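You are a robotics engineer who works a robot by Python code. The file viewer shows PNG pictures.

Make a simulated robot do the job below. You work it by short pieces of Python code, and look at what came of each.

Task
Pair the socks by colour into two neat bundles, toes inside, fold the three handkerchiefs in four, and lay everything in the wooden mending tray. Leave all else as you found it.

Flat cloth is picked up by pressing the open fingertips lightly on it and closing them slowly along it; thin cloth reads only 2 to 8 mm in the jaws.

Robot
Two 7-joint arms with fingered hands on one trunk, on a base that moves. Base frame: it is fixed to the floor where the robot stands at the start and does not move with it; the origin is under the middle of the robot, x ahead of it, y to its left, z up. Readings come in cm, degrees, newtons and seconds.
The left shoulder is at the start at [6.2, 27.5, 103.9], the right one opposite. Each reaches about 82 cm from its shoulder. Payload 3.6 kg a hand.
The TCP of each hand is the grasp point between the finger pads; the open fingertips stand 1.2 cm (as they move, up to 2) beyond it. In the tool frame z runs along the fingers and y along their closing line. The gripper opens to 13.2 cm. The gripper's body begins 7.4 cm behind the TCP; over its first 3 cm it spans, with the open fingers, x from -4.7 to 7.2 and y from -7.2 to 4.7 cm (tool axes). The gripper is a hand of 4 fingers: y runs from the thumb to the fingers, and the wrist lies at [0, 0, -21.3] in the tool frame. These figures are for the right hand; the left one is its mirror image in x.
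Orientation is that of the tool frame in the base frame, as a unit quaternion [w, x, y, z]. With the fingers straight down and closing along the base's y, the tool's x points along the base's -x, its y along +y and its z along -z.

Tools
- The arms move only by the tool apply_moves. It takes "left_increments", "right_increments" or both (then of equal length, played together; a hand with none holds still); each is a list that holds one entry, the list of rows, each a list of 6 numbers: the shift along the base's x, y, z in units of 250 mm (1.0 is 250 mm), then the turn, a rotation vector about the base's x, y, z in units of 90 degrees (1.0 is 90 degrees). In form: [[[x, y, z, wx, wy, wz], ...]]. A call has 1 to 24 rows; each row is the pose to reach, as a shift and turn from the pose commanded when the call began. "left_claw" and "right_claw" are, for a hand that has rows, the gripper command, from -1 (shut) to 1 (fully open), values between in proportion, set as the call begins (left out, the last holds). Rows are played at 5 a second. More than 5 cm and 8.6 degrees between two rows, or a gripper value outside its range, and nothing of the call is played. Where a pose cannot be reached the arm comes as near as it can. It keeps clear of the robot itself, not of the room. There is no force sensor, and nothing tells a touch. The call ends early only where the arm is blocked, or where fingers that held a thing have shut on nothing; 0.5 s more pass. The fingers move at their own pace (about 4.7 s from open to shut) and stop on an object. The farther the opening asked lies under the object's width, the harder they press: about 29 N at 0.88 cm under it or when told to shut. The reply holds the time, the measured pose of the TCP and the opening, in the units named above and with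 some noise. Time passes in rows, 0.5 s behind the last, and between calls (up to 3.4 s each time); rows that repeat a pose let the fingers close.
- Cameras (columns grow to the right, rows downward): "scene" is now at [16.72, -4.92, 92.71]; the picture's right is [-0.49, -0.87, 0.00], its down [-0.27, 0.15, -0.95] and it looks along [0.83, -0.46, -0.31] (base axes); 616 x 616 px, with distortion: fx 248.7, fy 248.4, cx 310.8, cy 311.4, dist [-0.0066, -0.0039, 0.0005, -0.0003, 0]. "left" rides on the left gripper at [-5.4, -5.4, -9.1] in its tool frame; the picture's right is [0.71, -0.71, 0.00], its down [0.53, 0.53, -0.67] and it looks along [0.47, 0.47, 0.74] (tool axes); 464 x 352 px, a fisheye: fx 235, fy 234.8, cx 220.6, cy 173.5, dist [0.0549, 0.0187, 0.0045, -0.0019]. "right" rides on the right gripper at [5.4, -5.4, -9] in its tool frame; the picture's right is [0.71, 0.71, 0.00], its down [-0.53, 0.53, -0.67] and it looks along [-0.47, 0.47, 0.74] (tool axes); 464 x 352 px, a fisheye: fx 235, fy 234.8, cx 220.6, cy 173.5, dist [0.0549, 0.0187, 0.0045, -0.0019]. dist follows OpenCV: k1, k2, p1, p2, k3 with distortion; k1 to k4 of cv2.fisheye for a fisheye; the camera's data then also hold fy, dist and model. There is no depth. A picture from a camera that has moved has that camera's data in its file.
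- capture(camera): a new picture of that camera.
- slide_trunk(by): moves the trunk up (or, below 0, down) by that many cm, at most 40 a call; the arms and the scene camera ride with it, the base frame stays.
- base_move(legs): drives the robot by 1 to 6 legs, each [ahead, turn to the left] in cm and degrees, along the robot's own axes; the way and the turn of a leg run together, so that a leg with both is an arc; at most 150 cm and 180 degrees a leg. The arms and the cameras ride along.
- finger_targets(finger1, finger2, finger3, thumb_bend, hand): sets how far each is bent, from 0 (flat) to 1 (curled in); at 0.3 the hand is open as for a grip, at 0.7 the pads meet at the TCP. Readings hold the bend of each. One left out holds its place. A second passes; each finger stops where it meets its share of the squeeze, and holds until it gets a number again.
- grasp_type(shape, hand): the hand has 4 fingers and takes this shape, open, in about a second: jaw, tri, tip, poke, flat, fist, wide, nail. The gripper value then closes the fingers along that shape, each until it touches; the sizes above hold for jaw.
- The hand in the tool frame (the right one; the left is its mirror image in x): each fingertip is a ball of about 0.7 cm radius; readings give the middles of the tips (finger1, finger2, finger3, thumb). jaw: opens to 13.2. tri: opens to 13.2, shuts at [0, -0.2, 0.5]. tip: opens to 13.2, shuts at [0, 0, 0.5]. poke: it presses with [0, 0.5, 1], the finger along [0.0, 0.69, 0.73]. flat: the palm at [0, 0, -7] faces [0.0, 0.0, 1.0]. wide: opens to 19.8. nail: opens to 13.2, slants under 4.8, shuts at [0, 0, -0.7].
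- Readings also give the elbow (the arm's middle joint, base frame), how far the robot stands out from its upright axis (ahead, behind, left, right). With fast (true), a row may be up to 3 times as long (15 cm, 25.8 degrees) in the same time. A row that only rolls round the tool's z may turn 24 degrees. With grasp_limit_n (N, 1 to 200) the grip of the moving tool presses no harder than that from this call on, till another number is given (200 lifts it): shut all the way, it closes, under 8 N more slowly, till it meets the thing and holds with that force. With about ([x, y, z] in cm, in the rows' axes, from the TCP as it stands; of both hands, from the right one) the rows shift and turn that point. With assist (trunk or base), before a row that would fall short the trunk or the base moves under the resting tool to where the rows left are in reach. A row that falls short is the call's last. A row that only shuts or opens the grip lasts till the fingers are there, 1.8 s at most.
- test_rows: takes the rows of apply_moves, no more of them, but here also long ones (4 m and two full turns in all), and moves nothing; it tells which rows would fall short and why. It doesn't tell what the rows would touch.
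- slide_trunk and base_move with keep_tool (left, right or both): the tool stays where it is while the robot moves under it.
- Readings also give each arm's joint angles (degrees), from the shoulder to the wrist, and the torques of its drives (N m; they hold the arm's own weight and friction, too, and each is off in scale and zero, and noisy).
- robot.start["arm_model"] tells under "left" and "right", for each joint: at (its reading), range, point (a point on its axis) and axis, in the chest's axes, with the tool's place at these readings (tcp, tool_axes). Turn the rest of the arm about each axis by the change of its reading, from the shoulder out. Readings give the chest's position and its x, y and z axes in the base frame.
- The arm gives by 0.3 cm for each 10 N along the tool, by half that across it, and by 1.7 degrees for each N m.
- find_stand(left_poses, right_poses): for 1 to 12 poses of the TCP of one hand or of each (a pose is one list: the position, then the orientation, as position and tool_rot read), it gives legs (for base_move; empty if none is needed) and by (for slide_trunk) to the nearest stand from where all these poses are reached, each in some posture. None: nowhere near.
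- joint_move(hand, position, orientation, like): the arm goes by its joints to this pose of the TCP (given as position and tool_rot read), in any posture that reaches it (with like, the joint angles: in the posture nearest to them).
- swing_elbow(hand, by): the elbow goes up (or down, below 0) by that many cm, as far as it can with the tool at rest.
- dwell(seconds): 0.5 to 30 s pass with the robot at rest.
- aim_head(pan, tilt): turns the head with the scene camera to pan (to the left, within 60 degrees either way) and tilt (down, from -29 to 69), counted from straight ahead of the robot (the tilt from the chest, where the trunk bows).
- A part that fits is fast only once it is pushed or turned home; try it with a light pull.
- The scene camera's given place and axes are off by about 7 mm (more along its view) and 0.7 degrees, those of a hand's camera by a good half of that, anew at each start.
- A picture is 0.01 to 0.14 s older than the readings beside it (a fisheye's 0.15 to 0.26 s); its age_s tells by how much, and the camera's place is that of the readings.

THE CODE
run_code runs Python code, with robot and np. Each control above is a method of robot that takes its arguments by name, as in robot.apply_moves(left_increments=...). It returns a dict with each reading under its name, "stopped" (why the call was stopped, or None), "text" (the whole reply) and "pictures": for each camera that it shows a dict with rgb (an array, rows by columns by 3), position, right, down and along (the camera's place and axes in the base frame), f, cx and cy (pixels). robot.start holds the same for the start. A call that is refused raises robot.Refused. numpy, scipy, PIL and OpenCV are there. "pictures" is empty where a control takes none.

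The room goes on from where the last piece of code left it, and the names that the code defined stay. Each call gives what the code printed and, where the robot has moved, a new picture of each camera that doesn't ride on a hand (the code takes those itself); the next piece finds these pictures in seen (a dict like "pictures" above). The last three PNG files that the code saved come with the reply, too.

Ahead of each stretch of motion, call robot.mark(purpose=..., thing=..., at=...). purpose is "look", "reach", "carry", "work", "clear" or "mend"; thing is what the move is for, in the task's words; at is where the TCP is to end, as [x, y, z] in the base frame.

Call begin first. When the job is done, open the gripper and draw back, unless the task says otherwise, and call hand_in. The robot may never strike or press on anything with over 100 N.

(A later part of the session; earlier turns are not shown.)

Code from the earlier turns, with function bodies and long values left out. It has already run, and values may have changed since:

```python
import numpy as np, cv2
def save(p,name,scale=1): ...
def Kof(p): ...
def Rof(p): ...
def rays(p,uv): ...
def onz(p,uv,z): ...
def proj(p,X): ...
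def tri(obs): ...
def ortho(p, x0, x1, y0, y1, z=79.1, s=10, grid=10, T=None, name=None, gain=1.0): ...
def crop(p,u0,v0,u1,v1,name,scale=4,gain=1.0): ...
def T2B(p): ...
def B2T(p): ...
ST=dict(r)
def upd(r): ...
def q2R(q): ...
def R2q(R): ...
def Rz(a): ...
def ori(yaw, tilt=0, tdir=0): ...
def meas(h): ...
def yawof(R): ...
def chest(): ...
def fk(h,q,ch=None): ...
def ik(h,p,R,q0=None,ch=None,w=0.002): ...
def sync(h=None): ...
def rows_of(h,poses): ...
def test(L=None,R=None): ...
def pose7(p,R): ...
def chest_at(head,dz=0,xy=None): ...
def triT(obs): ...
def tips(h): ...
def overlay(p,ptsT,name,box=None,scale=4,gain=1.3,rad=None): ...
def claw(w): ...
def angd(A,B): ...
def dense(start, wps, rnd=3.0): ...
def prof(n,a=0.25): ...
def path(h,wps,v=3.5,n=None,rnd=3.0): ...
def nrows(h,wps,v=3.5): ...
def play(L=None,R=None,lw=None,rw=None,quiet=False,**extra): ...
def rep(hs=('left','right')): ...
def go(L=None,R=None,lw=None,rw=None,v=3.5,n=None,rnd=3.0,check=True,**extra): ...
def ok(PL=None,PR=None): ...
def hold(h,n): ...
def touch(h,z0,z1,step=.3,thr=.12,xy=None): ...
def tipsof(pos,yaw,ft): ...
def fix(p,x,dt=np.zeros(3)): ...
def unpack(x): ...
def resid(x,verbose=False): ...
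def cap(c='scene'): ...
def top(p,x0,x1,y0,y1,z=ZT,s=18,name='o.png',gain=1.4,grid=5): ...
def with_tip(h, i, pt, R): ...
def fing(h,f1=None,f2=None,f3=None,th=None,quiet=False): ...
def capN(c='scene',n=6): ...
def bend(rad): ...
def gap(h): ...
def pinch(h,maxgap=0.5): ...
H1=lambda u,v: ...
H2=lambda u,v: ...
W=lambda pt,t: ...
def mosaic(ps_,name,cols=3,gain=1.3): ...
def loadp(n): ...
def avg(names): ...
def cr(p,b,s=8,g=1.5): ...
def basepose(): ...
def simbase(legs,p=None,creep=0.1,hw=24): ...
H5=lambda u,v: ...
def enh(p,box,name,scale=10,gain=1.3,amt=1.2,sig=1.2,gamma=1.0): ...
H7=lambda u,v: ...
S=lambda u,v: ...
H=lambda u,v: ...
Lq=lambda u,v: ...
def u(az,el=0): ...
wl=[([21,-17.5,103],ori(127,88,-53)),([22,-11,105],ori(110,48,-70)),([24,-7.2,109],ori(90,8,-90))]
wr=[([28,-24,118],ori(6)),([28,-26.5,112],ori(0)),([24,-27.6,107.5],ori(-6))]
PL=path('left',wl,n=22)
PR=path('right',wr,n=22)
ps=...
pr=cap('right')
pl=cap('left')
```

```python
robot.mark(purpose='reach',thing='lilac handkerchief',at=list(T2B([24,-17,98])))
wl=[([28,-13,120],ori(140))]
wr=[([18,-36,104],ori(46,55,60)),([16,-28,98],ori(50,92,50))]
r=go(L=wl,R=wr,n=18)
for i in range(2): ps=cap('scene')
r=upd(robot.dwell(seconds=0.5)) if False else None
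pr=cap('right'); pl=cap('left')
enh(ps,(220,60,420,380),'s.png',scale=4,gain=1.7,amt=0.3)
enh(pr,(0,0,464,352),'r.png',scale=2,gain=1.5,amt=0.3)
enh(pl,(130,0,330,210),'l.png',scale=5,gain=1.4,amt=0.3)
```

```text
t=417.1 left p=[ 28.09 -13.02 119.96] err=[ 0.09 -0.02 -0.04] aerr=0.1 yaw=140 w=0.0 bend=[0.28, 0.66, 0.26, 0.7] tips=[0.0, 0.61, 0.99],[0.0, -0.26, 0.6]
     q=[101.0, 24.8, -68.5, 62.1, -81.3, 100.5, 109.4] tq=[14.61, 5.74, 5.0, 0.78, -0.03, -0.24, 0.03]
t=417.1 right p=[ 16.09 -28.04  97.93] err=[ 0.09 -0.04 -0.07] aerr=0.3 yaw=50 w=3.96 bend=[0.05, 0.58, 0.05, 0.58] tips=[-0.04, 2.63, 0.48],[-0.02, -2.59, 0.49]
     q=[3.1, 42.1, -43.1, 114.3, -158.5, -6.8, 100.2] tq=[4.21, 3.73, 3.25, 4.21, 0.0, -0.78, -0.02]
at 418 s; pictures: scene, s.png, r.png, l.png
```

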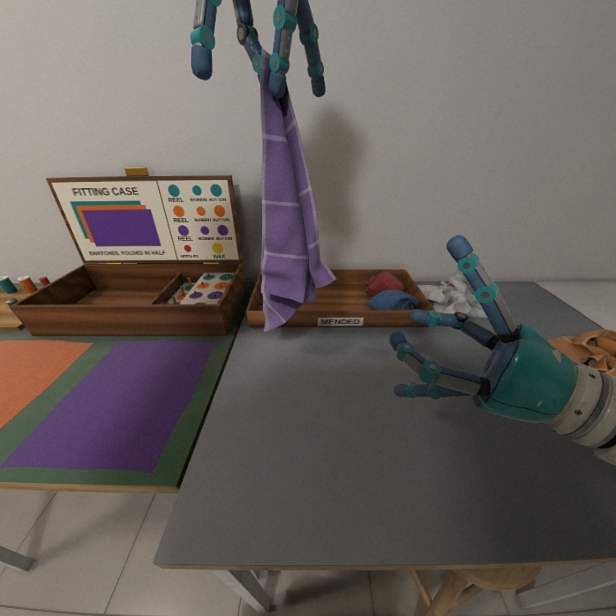

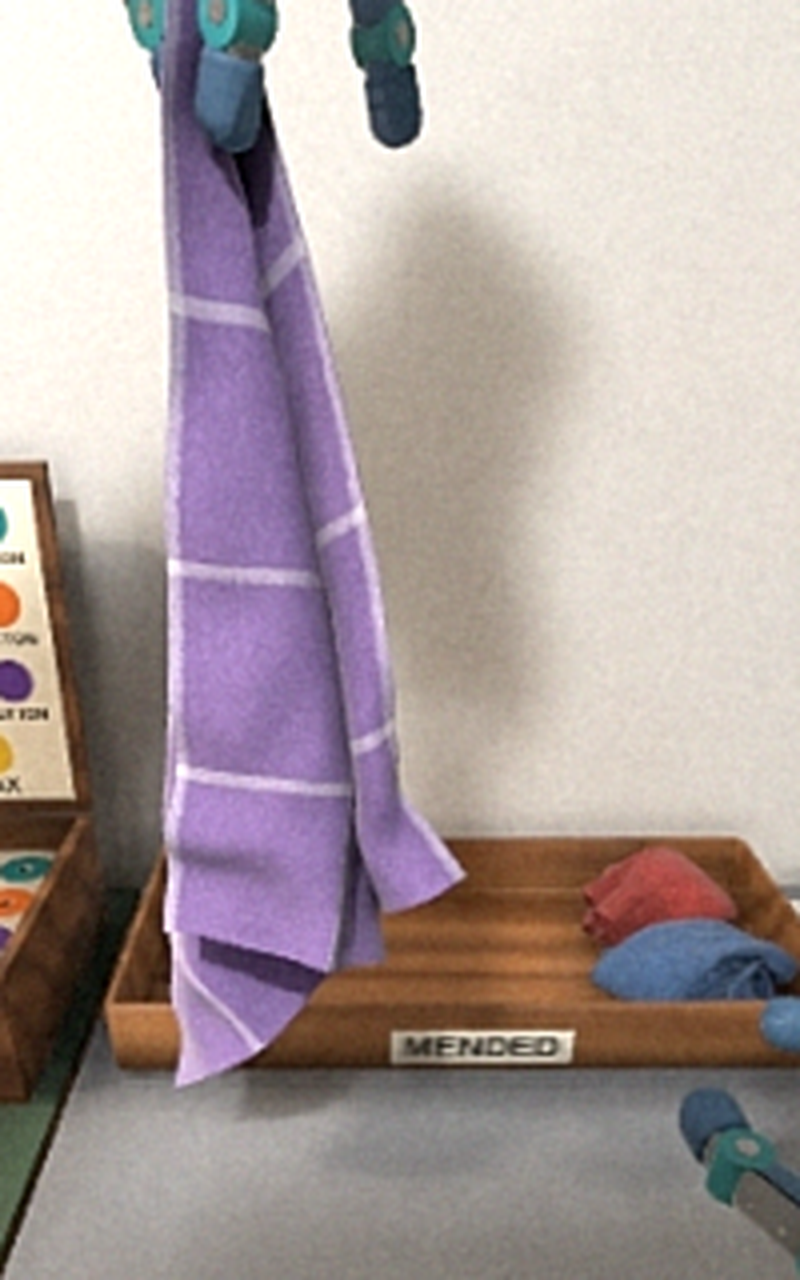

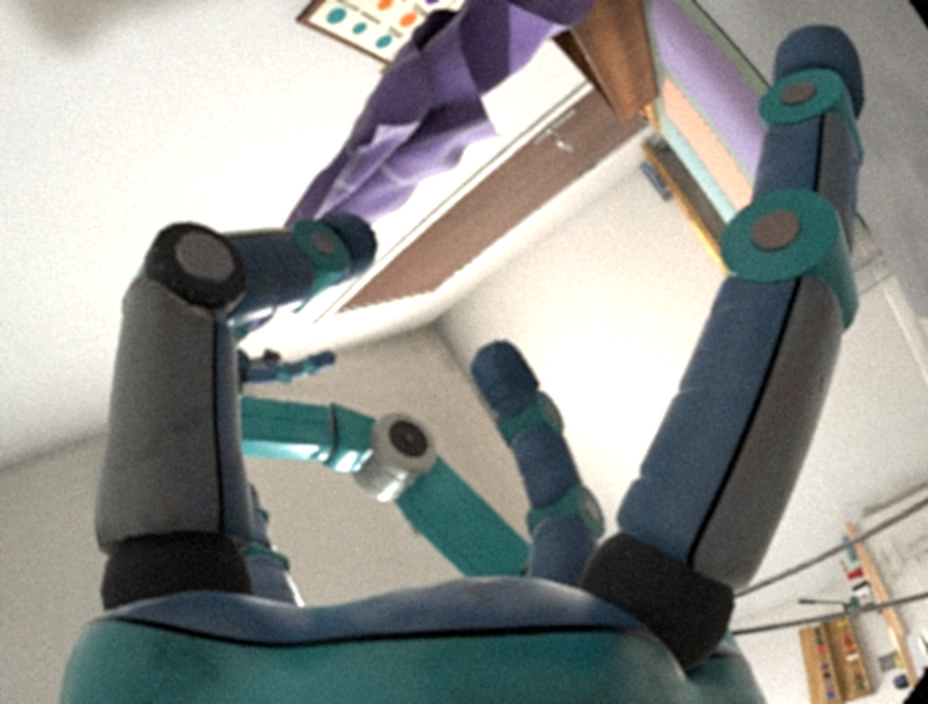

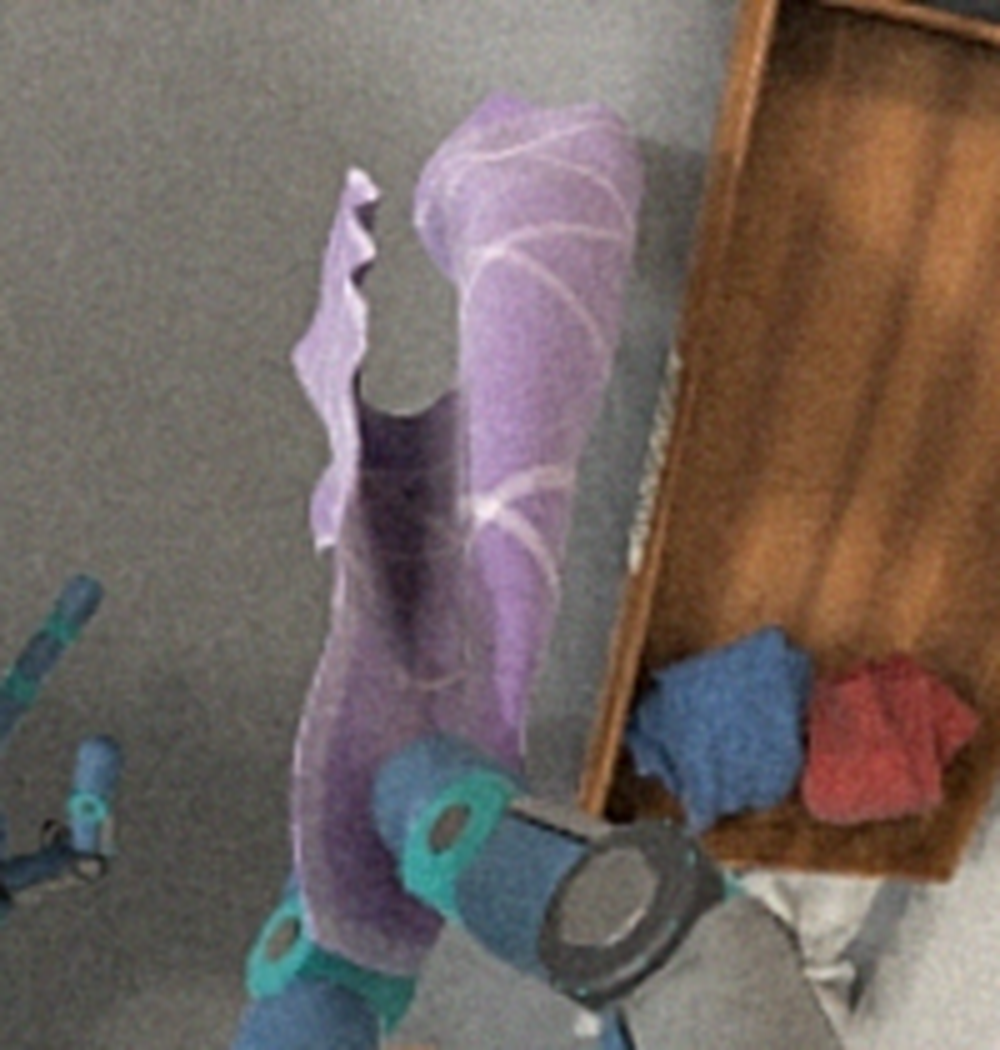

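```python
ps=cap('scene'); pr=cap('right'); ps2=cap('scene')
enh(ps,(280,210,360,320),'s.png',scale=9,gain=1.7,amt=0.3)
enh(pr,(140,0,300,120),'r.png',scale=7,gain=1.4,amt=0.3)
print(np.abs(ps['rgb'][250:300,310:345].astype(float)-ps2['rgb'][250:300,310:345]).max())
```

```text
7.0
at 418 s; pictures: s.png, r.png
```

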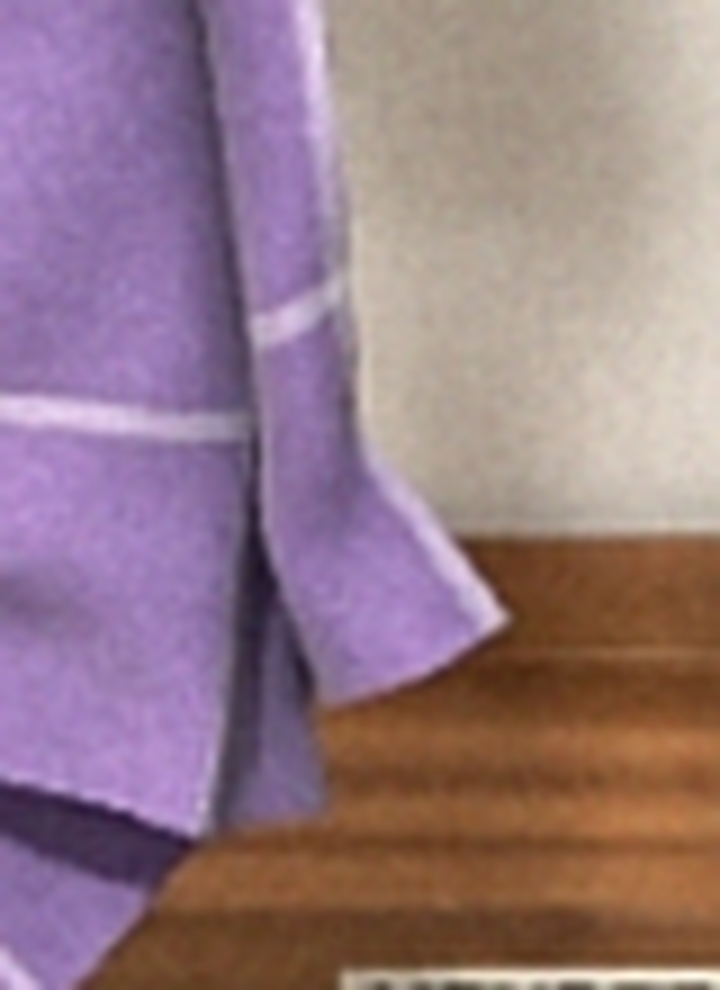

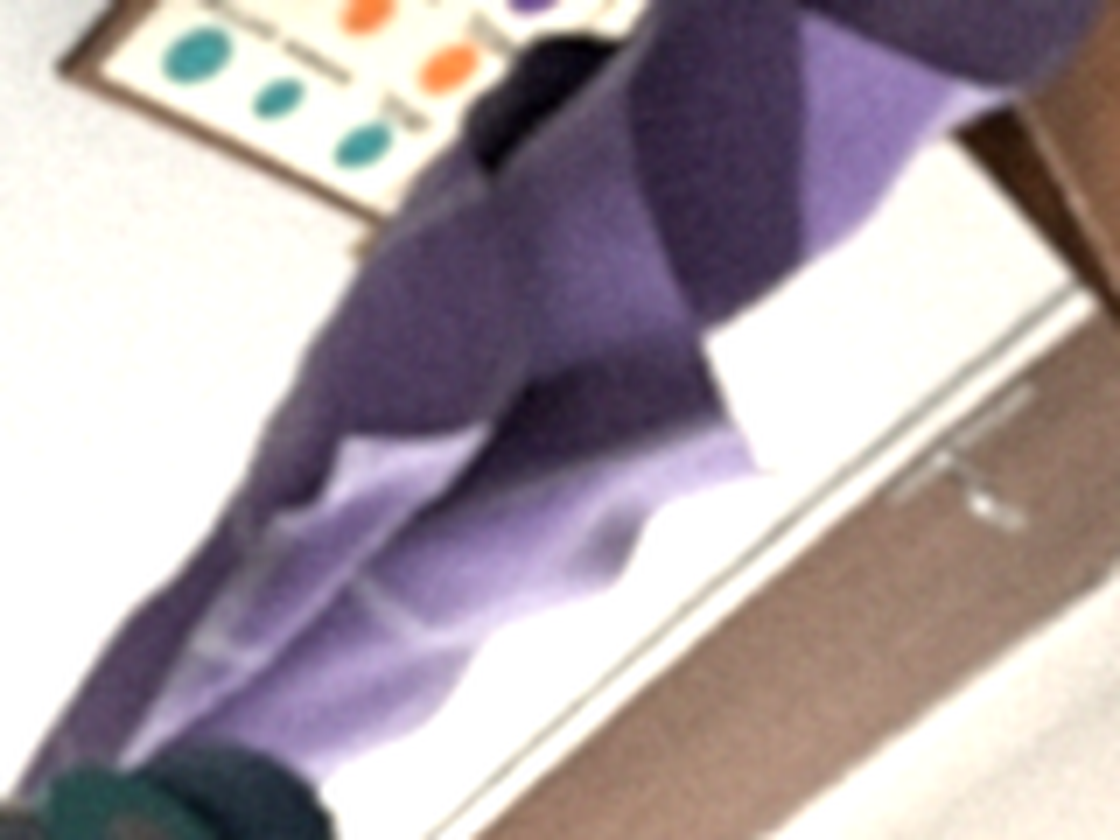

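```python
S=lambda u,v:(u/9+280-.5,v/9+210-.5); H=lambda u,v:(u/7+140-.5,v/7-.5); Lq=lambda u,v:(u/5+130-.5,v/5-.5)
Q={}
for nm,obs in [('A',[(ps,S(510,622)),(pr,H(340,437))]),('kink',[(ps,S(365,455)),(pr,H(272,520))]),('line',[(ps,S(343,285)),(pr,H(195,645))]),('line in',[(ps,S(252,335)),(pr,H(245,675))]),('fold bottom',[(ps,S(322,705)),(pr,H(492,428))]),('near fold',[(ps,S(203,835)),(pr,H(700,340))]),('far fold',[(ps,S(325,812)),(pr,H(495,185))])]:
    Q[nm],e=triT(obs); print(nm,Q[nm],e)
overlay(pl,np.array(list(Q.values())),'l.png',box=(130,0,330,210),scale=5,gain=1.4)
n_=np.cross(Q['kink']-Q['A'],Q['fold bottom']-Q['A']); print(n_/np.linalg.norm(n_))
```

```text
A [ 26.17 -20.52  99.01] [0.14 0.14]
kink [ 27.45 -18.34 101.38] [0.27 0.27]
line [ 27.32 -17.91 104.02] [0.16 0.16]
line in [ 26.71 -16.78 103.79] [0.52 0.52]
fold bottom [ 26.11 -17.72  97.88] [0.43 0.43]
near fold [ 26.1  -15.66  95.27] [0.25 0.25]
far fold [ 28.24 -18.1   95.12] [1. 1.]
[-0.92  0.13  0.38]
at 418 s; pictures: l.png
```

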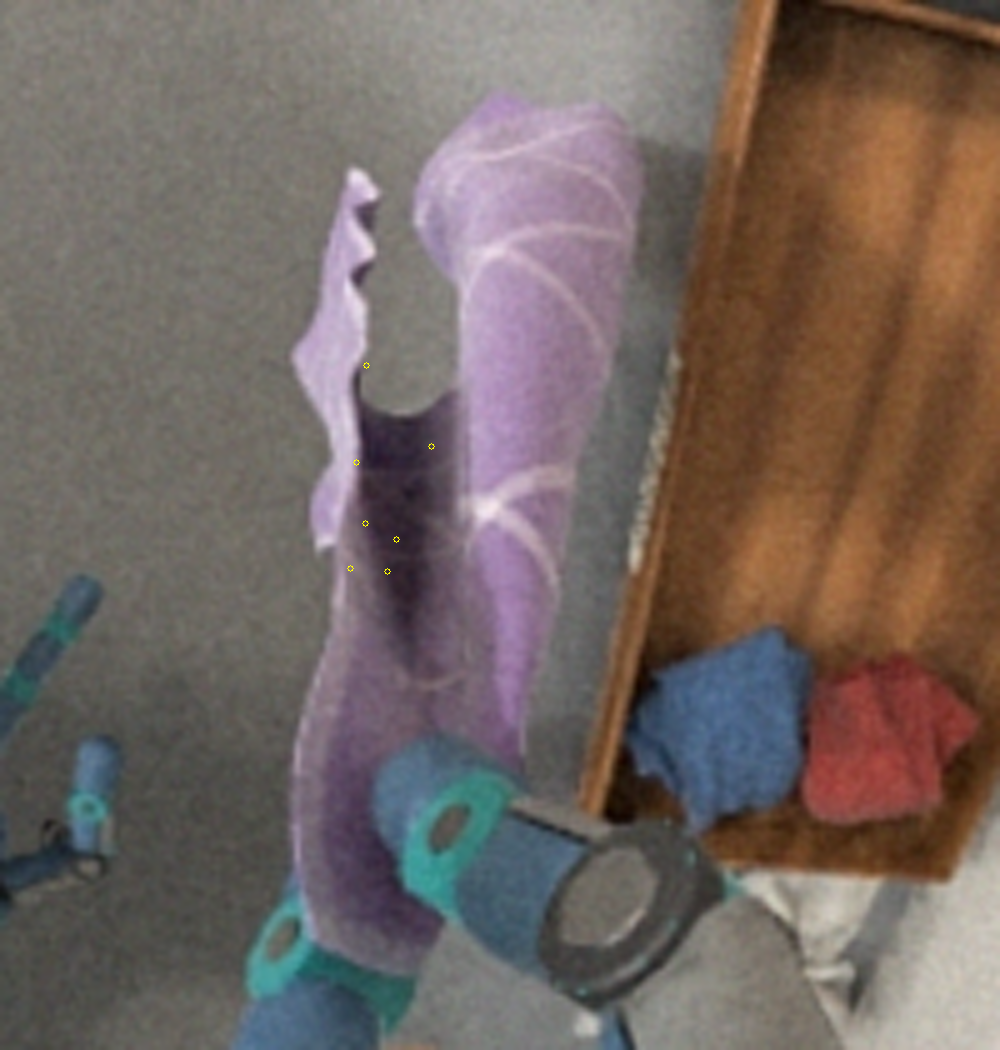

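```python
G=np.array([26.2,-18.8,99.3]); az=243; Rr_=ori(az-180,88,az-180)
print(test(None,path('right',[(G+6*u(az),Rr_),(G,Rr_)],n=12)).split('\n')[0])
r=go(R=[(G+9*u(az-6),Rr_),(G+5*u(az),Rr_)],v=3)
ps=cap('scene'); pr=cap('right'); pl=cap('left')
overlay(pr,np.array([Q['A'],Q['fold bottom'],Q['kink']]),'r.png',box=(120,20,320,220),scale=5,gain=1.4)
overlay(pl,np.array([Q['A'],tips('right')[1],tips('right')[3]]),'l.png',box=(130,30,330,210),scale=5,gain=1.4)
enh(ps,(270,220,410,340),'s.png',scale=7,gain=1.7,amt=0.3)
```

```text
every row is in reach
t=419.1 right p=[ 24.04 -23.27  99.25] err=[ 0.11 -0.02 -0.05] aerr=0.3 yaw=63 w=3.96 bend=[0.05, 0.58, 0.05, 0.58] tips=[-0.04, 2.63, 0.48],[-0.02, -2.59, 0.49]
     q=[39.0, 47.3, -69.2, 98.4, -137.1, -15.8, 101.8] tq=[8.7, 4.15, 5.12, 2.54, 0.05, -0.75, -0.02]
at 419 s; pictures: scene, r.png, l.png, s.png
```

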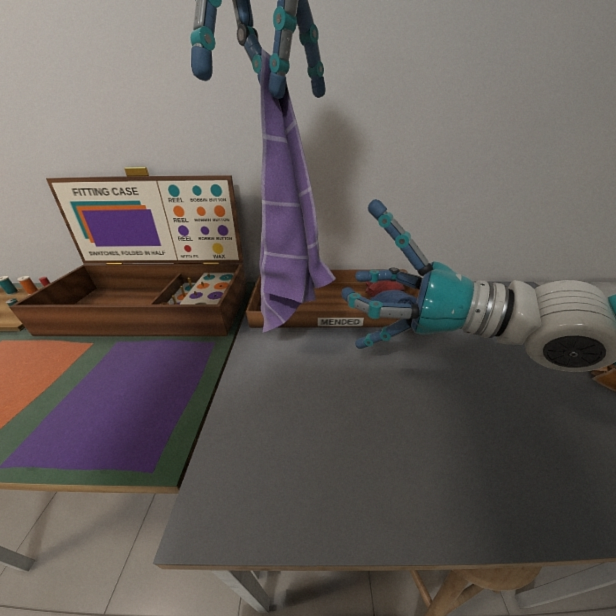

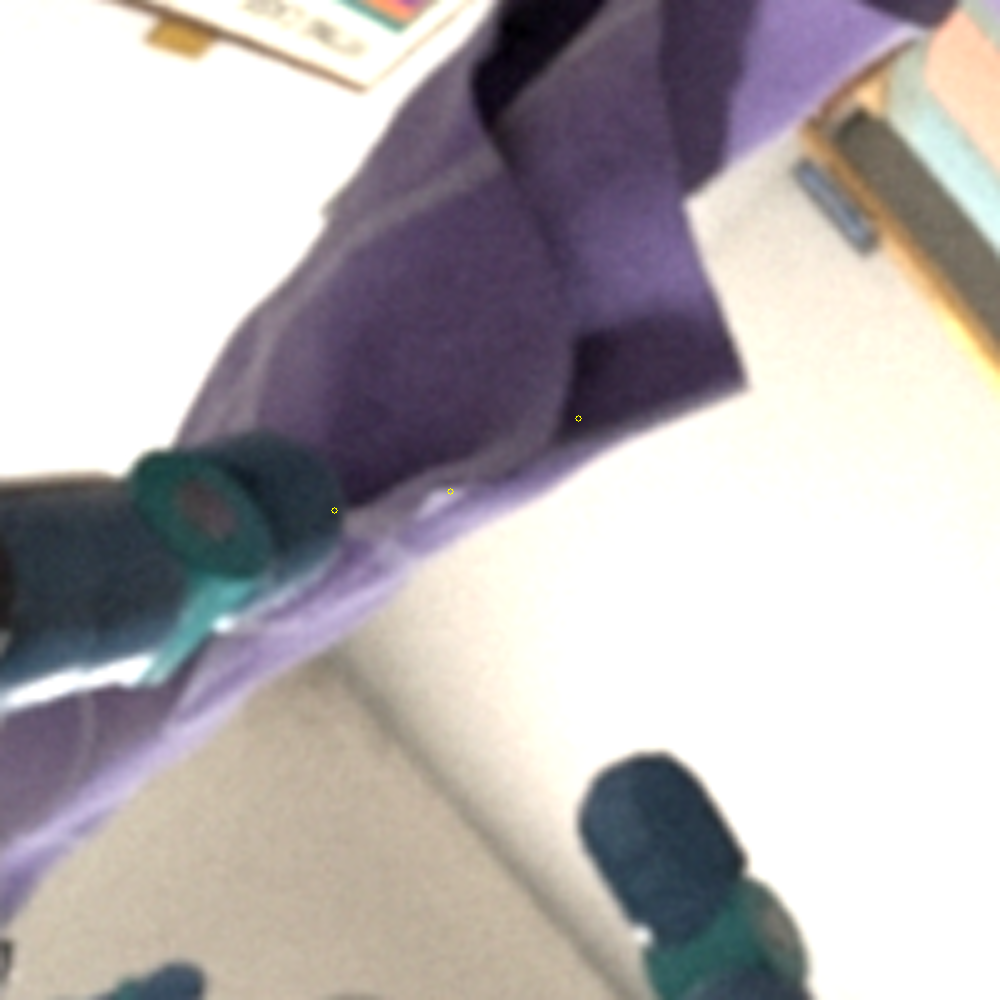

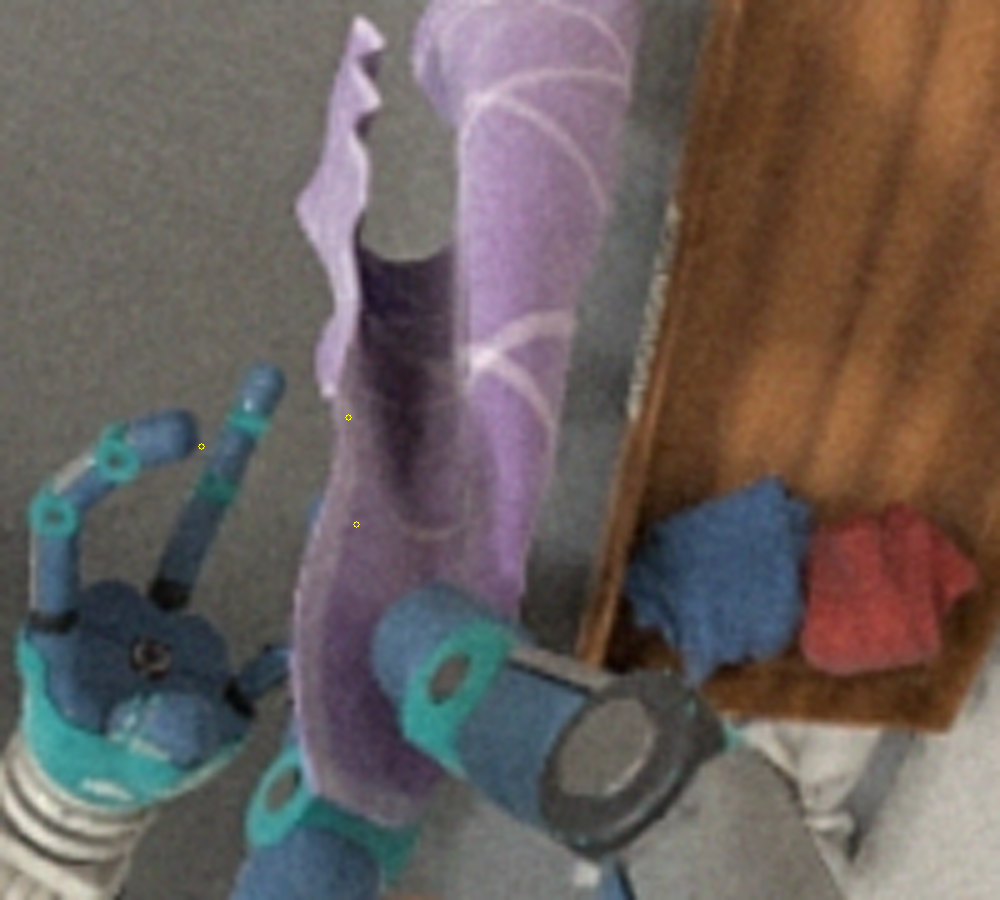

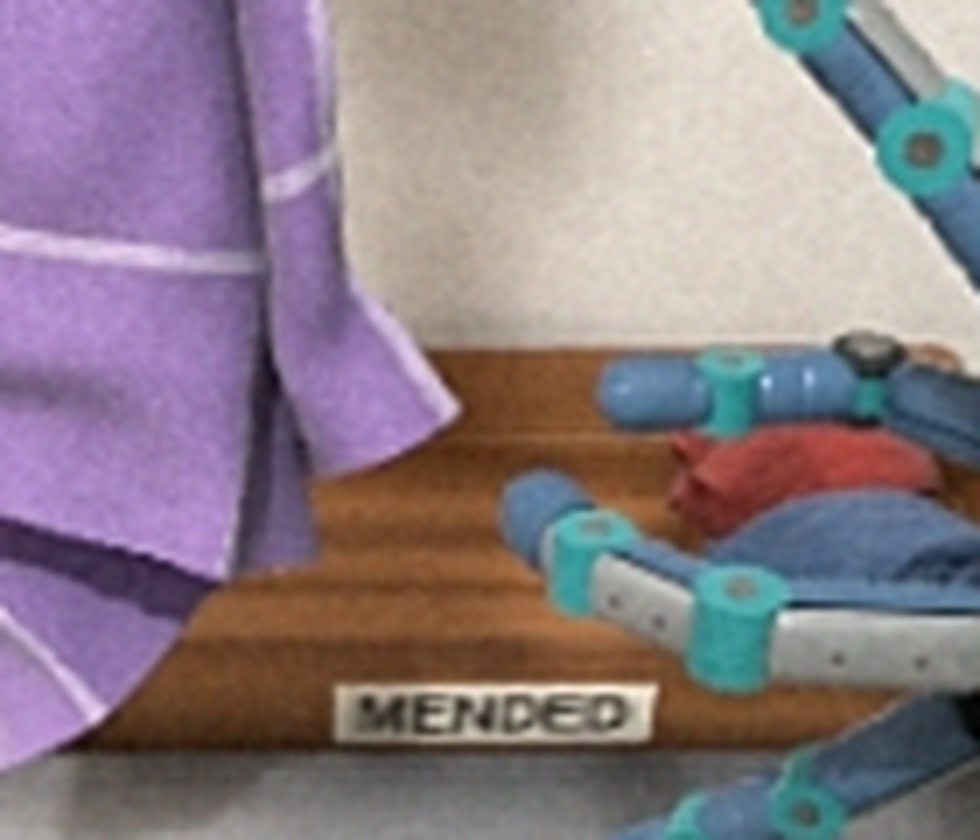

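```python
G=np.array([26.35,-18.6,99.6])
r=go(R=[(G,Rr_)],v=1.8)
r=play(R=hold('right',8),rw=0,grasp_limit_n=8)
pr=cap('right'); enh(pr,(110,50,330,270),'r.png',scale=4,gain=1.4,amt=0.3)
ps=cap('scene'); enh(ps,(260,200,400,340),'s.png',scale=6,gain=1.7,amt=0.3)
wl=[([26,-9,116],ori(118)),([24,-6,109],ori(90))]
wr=[([26,-25,101],ori(70,62,70)),([24,-28,109],ori(90,0,90))]
PL=path('left',wl,n=22); PR=path('right',wr,n=22)
print(test(PL,PR).split('\n')[0]); print([round(float(np.linalg.norm(a[0]-b[0])),1) for a,b in zip(PL,PR)])
```

```text
t=420.2 right p=[ 26.46 -18.6   99.54] err=[ 0.11 -0.   -0.06] aerr=0.3 yaw=63 w=3.96 bend=[0.05, 0.58, 0.05, 0.58] tips=[-0.04, 2.63, 0.48],[-0.02, -2.59, 0.49]
     q=[42.7, 39.3, -69.0, 92.0, -135.3, -12.9, 100.4] tq=[9.02, 3.2, 5.21, 2.63, 0.09, -0.77, -0.06]
t=423.5 right p=[ 26.42 -18.63  99.53] err=[ 0.07 -0.03 -0.07] aerr=0.3 yaw=63 w=0.0 bend=[0.26, 0.66, 0.26, 0.7] tips=[-0.07, 0.66, 0.94],[0.0, -0.34, 0.69]
     q=[42.6, 39.3, -68.9, 92.1, -135.3, -12.8, 100.4] tq=[9.27, 3.7, 4.83, 2.65, 0.03, -0.91, -0.02]
right hand would fall short: row 15, 16, 17, 18, 19, 20, 21, 22 (row 15: joint 3, 7 at its end (1 is at the shoulder); short by 0.6 cm and 5.0 degrees; another posture of the arm reaches the last pose; with assist the robot looks for a place from which the rows are in reach)
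[21.1, 21.0, 21.0, 21.0, 21.1, 21.4, 21.7, 21.7, 21.4, 21.2, 20.9, 20.7, 20.5, 20.4, 20.4, 20.6, 20.8, 21.1, 21.3, 21.6, 21.8, 22.0]
at 423 s; pictures: scene, r.png, s.png
```

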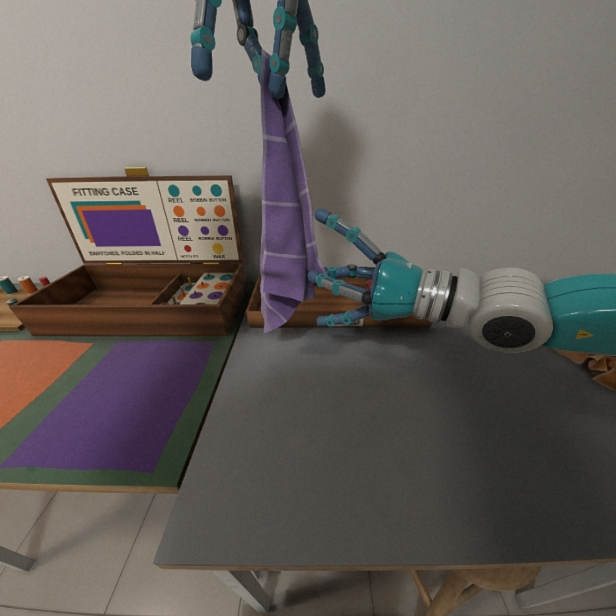

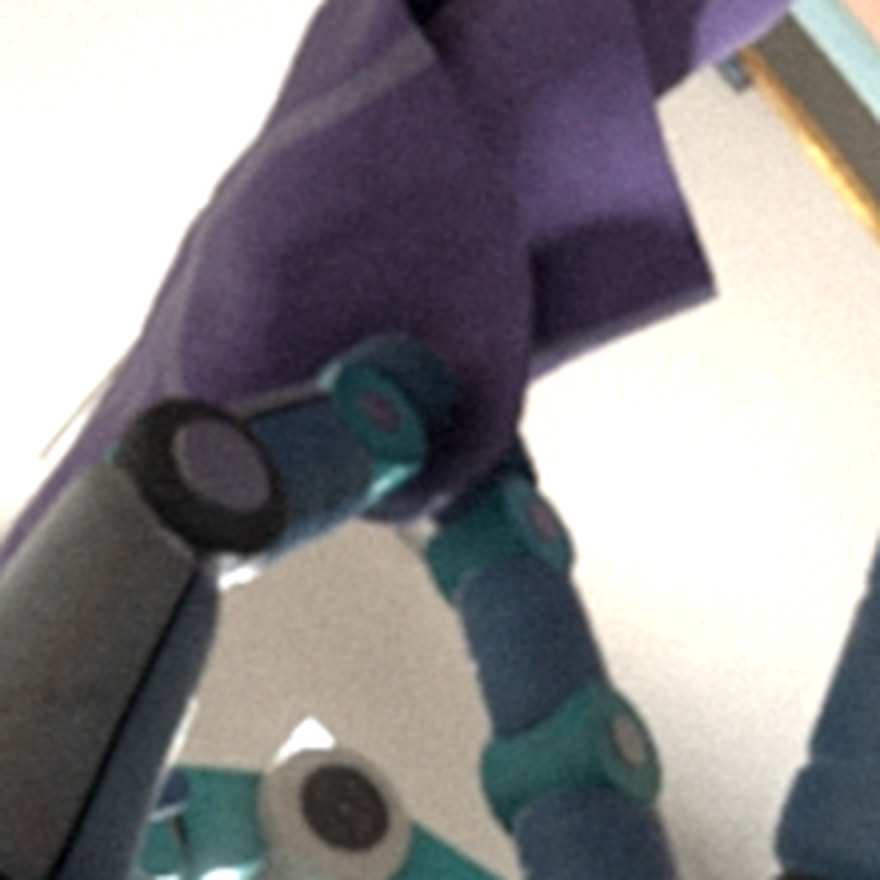

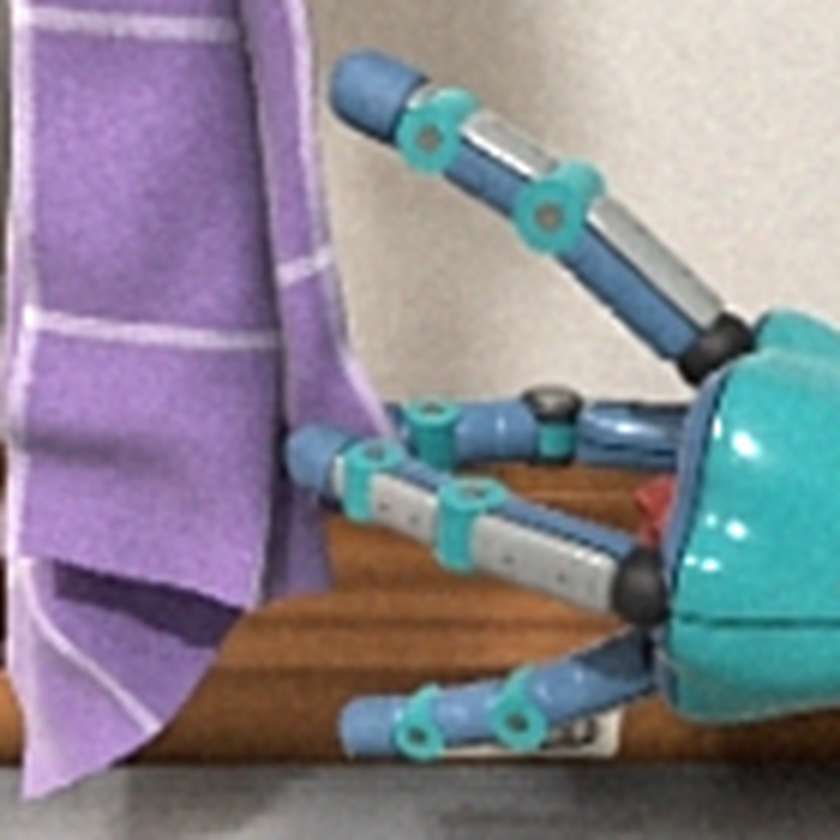

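```python
def jori(h,goal,qseed,n):
    q0=np.array(ST[h+'_joint angles'],float); q1,e,a=ik(h,np.array(goal[0],float),goal[1],q0=qseed)
    print('goal q',np.round(q1),round(e,2),round(a,1))
    out=[]
    for s in prof(n): 
        p_,R_,_=fk(h,q0+(q1-q0)*s); out.append((p_,R_))
    return out
J=jori('right',([24,-28,109],ori(90)),[72,36,-52,92,-99,100,66],22)
for p_,R_ in J[::2]: print(np.round(p_,1),'z az/tilt',round(np.degrees(np.arctan2(R_[1,2],R_[0,2]))),round(np.degrees(np.arccos(-R_[2,2]))),'y az/el',round(np.degrees(np.arctan2(R_[1,1],R_[0,1]))),round(np.degrees(np.arcsin(R_[2,1]))))
```

```text
goal q [ 75.  33. -55.  90. -99. 104.  68.] 0.0 0.0
[ 26.8 -18.6  99.6] z az/tilt 62 86 y az/el 152 0
[ 28.2 -18.4  99.3] z az/tilt 61 81 y az/el 151 -2
[ 29.8 -18.4  99. ] z az/tilt 59 74 y az/el 150 -4
[ 31.2 -18.7  98.8] z az/tilt 58 64 y az/el 151 -7
[ 31.7 -19.3  99. ] z az/tilt 57 54 y az/el 153 -8
[ 31.5 -20.3  99.6] z az/tilt 56 45 y az/el 156 -10
[ 30.6 -21.5 100.7] z az/tilt 56 35 y az/el 160 -10
[ 29.1 -23.  102.3] z az/tilt 57 25 y az/el 166 -8
[ 27.2 -24.8 104.6] z az/tilt 59 15 y az/el 171 -6
[ 25.5 -26.5 106.8] z az/tilt 60 7 y az/el 176 -3
[ 24.4 -27.6 108.5] z az/tilt 61 2 y az/el 179 -1
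at 423 s; pictures: none, as the robot has not moved
```

```python
off=np.array([26.35,-18.6,99.6])-fk('right',ST['right_joint angles'])[0]
PR=[(p_+off*(1-s),R_) for (p_,R_),s in zip(J,prof(22))]
PL=path('left',[([27,-9.5,117],ori(122)),([25.5,-7,113],ori(102)),([24,-6.3,109],ori(90))],n=22)
print(test(PL,PR).split('\n')[0]); d=[round(float(np.linalg.norm(a[0]-b[0])),1) for a,b in zip(PL,PR)]; print(d)
if max(d)<22.3 and ok(PL,PR):
    robot.mark(purpose='work',thing='lilac handkerchief',at=list(T2B([24,-28,109])))
    r=play(PL,PR)
    for i in range(2): ps=cap('scene')
    pr=cap('right'); pl=cap('left')
    crop(ps,140,120,480,420,'s.png',scale=4,gain=1.6)
    enh(pr,(0,0,464,352),'r.png',scale=2,gain=1.5,amt=0.3)
    enh(pl,(0,0,464,352),'l.png',scale=2,gain=1.4,amt=0.3)
```

```text
every row is in reach
[21.2, 21.1, 21.1, 21.1, 21.1, 21.1, 21.1, 21.0, 20.9, 20.7, 20.4, 20.2, 19.9, 19.7, 19.5, 19.4, 19.5, 19.8, 20.3, 20.8, 21.3, 21.7]
t=428.3 left p=[ 24.1   -6.32 108.97] err=[ 0.1  -0.02 -0.03] aerr=0.3 yaw=90 w=0.0 bend=[0.28, 0.66, 0.26, 0.7] tips=[0.0, 0.61, 0.99],[0.0, -0.26, 0.6]
     q=[85.5, 38.3, -70.4, 89.6, -87.9, 91.8, 68.2] tq=[13.28, 4.85, 5.86, 0.35, -0.17, -0.16, -0.09]
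t=428.3 right p=[ 24.16 -28.   108.93] err=[ 0.16 -0.   -0.07] aerr=0.4 yaw=90 w=0.0 bend=[0.28, 0.66, 0.28, 0.7] tips=[-0.07, 0.66, 0.94],[0.01, -0.11, 0.68]
     q=[97.2, 41.1, -87.8, 90.4, -76.9, 79.0, 67.0] tq=[11.94, 3.72, 5.16, -0.87, -0.07, 0.09, 0.02]
at 429 s; pictures: scene, s.png, r.png, l.png
```

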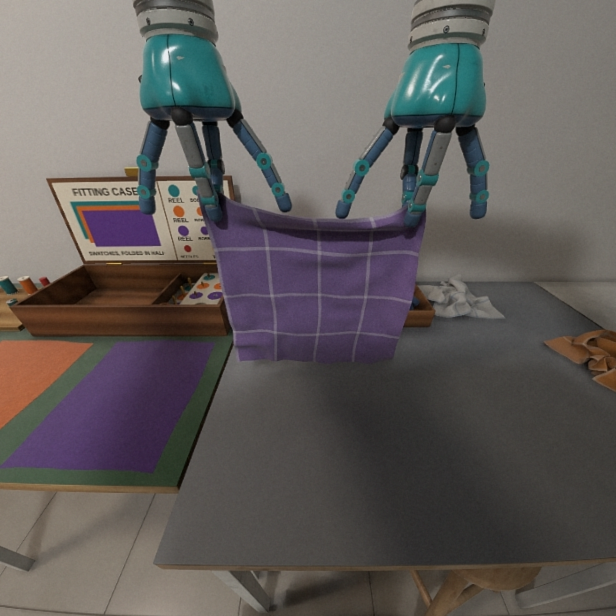

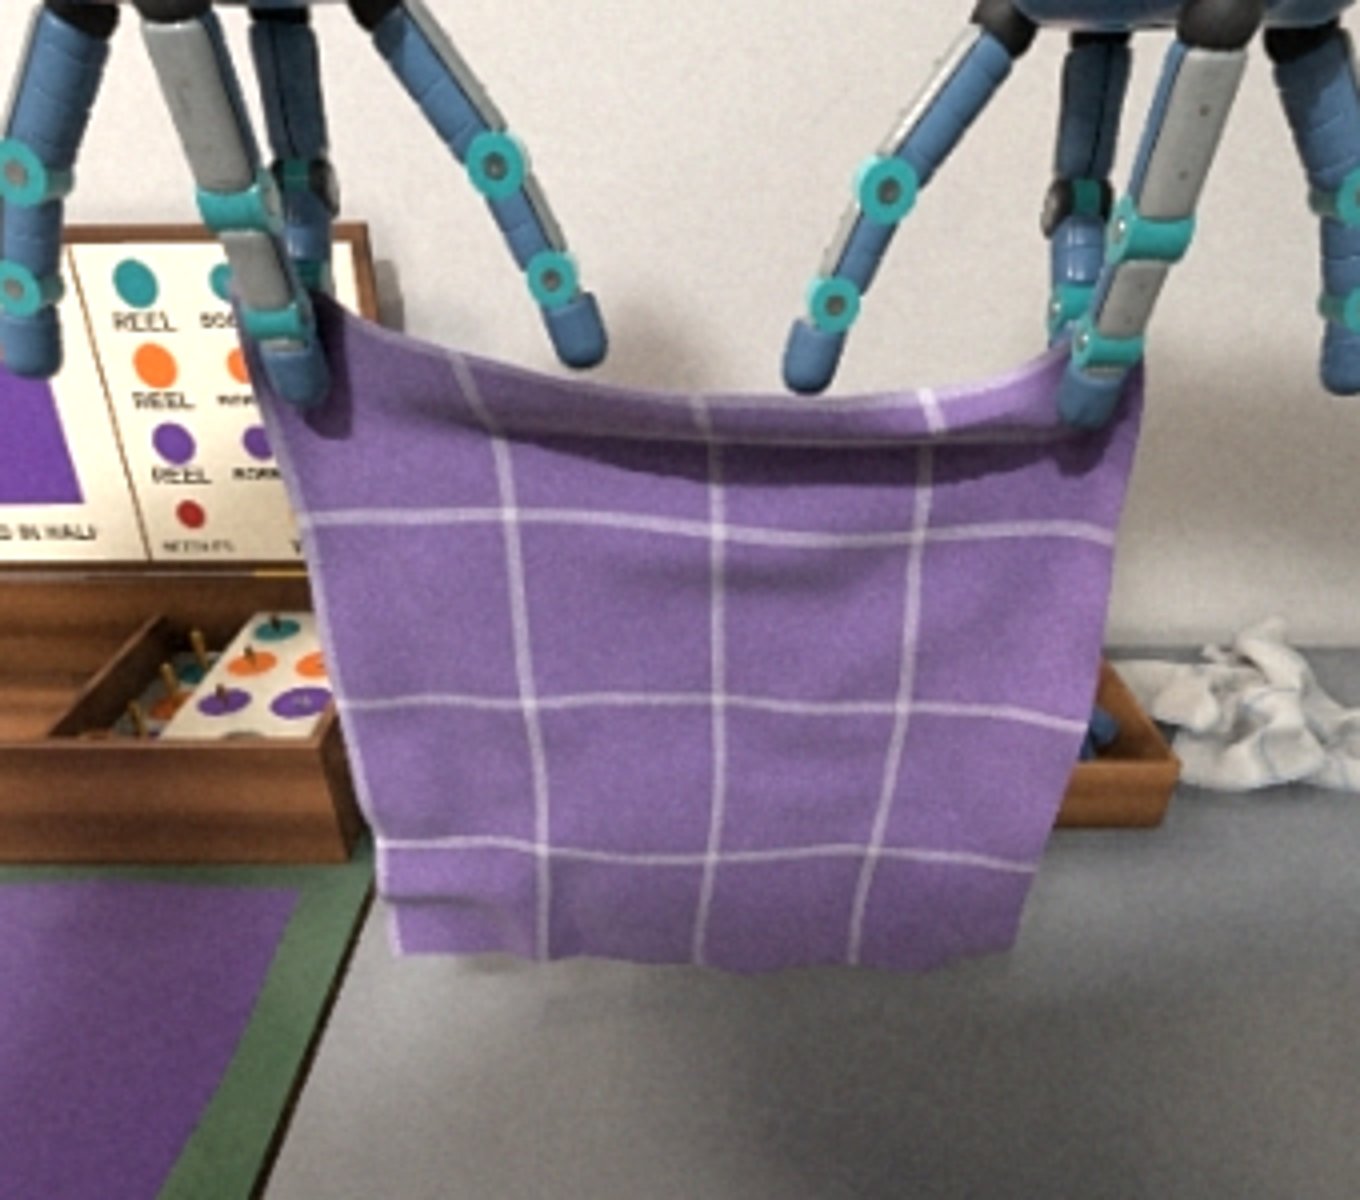

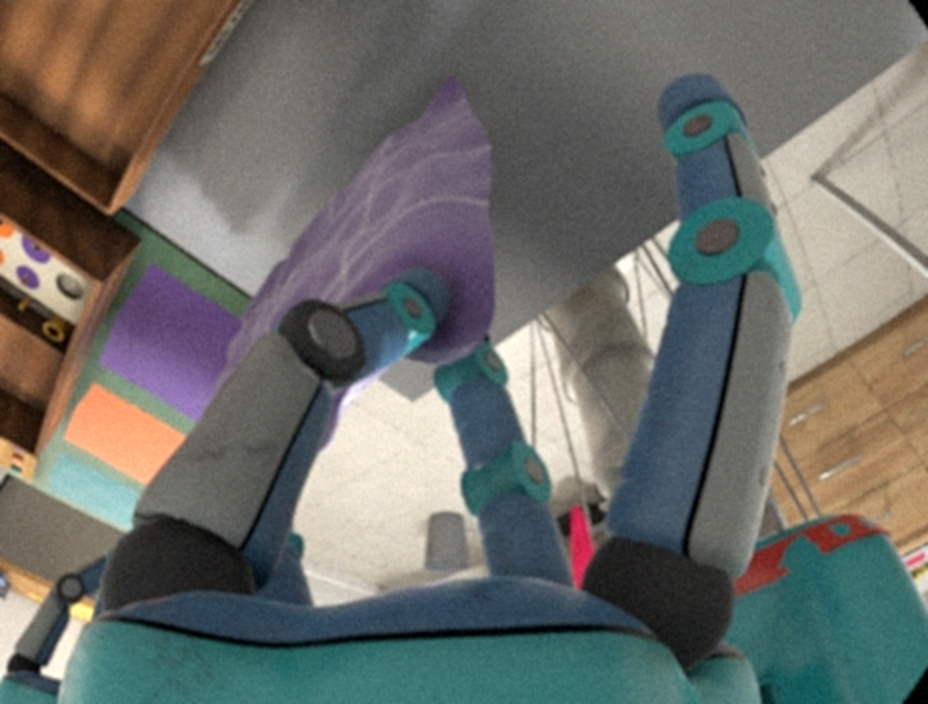

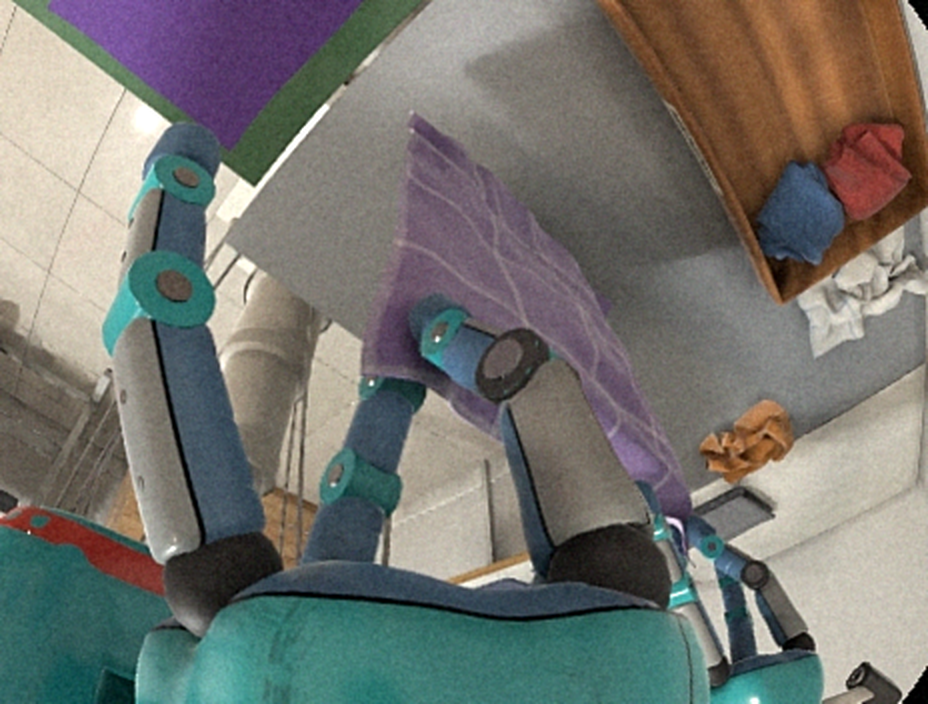

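```python
S=lambda u,v:(u/4+140-.5,v/4+120-.5); H=lambda u,v:(u/2-.5,v/2-.5)
print('C',triT([(ps,S(395,955)),(pl,H(413,112))])); print('D',triT([(ps,S(1013,950)),(pr,H(453,74))]), triT([(ps,S(1013,950)),(pl,H(611,308))]))
def onx(p,uv,x):
    o=B2T(p['position']); d=B2T(np.array(p['position'])+rays(p,np.array(uv,float)))-o
    return o+d*((x-o[0])/d[:,0])[:,None]
print(np.round(onx(ps,[S(232,285),S(305,522),S(340,705),S(382,848),S(395,955),S(1143,345),S(1113,540),S(1087,727),S(1033,866),S(1013,950),S(700,398),S(717,532),S(718,700),S(714,858),S(698,962)],24),1))
print(tips('left'),tips('right'))
```

```text
C (array([23.37, -4.96, 86.12]), array([0.18, 0.18]))
D (array([ 24.73, -30.35,  84.97]), array([0.27, 0.27])) (array([ 23.85, -29.9 ,  85.27]), array([0.53, 0.53]))
[[ 24.   -4.8 110.7]
 [ 24.   -5.3 104.1]
 [ 24.   -5.1  97.6]
 [ 24.   -5.4  91.2]
 [ 24.   -4.9  85.6]
 [ 24.  -29.6 109.1]
 [ 24.  -30.1 103.4]
 [ 24.  -30.9  96.5]
 [ 24.  -30.2  90.1]
 [ 24.  -30.3  85.6]
 [ 24.  -17.3 107.7]
 [ 24.  -17.9 103.7]
 [ 24.  -18.   97.7]
 [ 24.  -17.9  90.6]
 [ 24.  -17.3  85. ]]
[[ 24.1    1.16 108.56]
 [ 23.49  -6.32 107.98]
 [ 24.14 -13.93 108.58]
 [ 24.36  -6.32 108.37]] [[ 24.06 -35.47 108.54]
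 [ 23.5  -27.93 107.99]
 [ 24.28 -20.49 108.56]
 [ 24.27 -28.01 108.25]]
at 429 s; pictures: none, as the robot has not moved
```

```python
yl,yr=-6.3,-28.4
def both(wps,dz=0.7,yl=yl,yr=yr):
    return [([x,yl,z],ori(90,t,0)) for x,z,t in wps],[([x,yr,z+dz*min(1,(z-81)/10)],ori(90,t,0)) for x,z,t in wps]
W1=[(13.5,106.2,0),(15.5,103.6,0),(21,98.3,0),(26.3,93.0,0)]
W2=[(24.5,92.0,12),(18.5,88.0,35),(14.6,84.5,45),(14.2,82.8,45)]
wl,wr=both(W1+W2)
print(test(path('left',wl,n=24),path('right',wr,n=24)).split('\n')[0])
robot.mark(purpose='work',thing='lilac handkerchief',at=list(T2B([26,-28.4,93.5])))
wl,wr=both(W1)
r=go(L=wl,R=wr,v=2.0,rnd=1.5)
ps=cap('scene'); pr=cap('right'); pl=cap('left')
crop(ps,140,220,500,520,'s.png',scale=3,gain=1.8)
top(ps,2,36,-36,1,s=24,name='o.png',gain=2,grid=2)
enh(pr,(0,0,464,352),'r.png',scale=2,gain=1.5,amt=0.3)
```

```text
every row is in reach
t=433.3 left p=[26.38 -6.31 92.93] err=[ 0.08 -0.01 -0.07] aerr=0.4 yaw=90 w=0.0 bend=[0.28, 0.66, 0.26, 0.7] tips=[0.0, 0.61, 0.99],[0.0, -0.26, 0.6]
     q=[73.1, 29.5, -78.5, 76.4, -99.5, 78.2, 61.3] tq=[14.42, 4.87, 6.0, 1.57, -0.22, -0.18, 0.06]
t=433.3 right p=[ 26.39 -28.41  93.6 ] err=[ 0.09 -0.01 -0.1 ] aerr=0.4 yaw=90 w=0.0 bend=[0.28, 0.66, 0.28, 0.7] tips=[-0.07, 0.66, 0.94],[0.01, -0.11, 0.68]
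     q=[83.8, 31.8, -94.7, 78.5, -87.0, 67.1, 62.8] tq=[11.99, 4.16, 4.73, -0.63, -0.05, 0.11, -0.07]
at 433 s; pictures: scene, s.png, o.png, r.png
```

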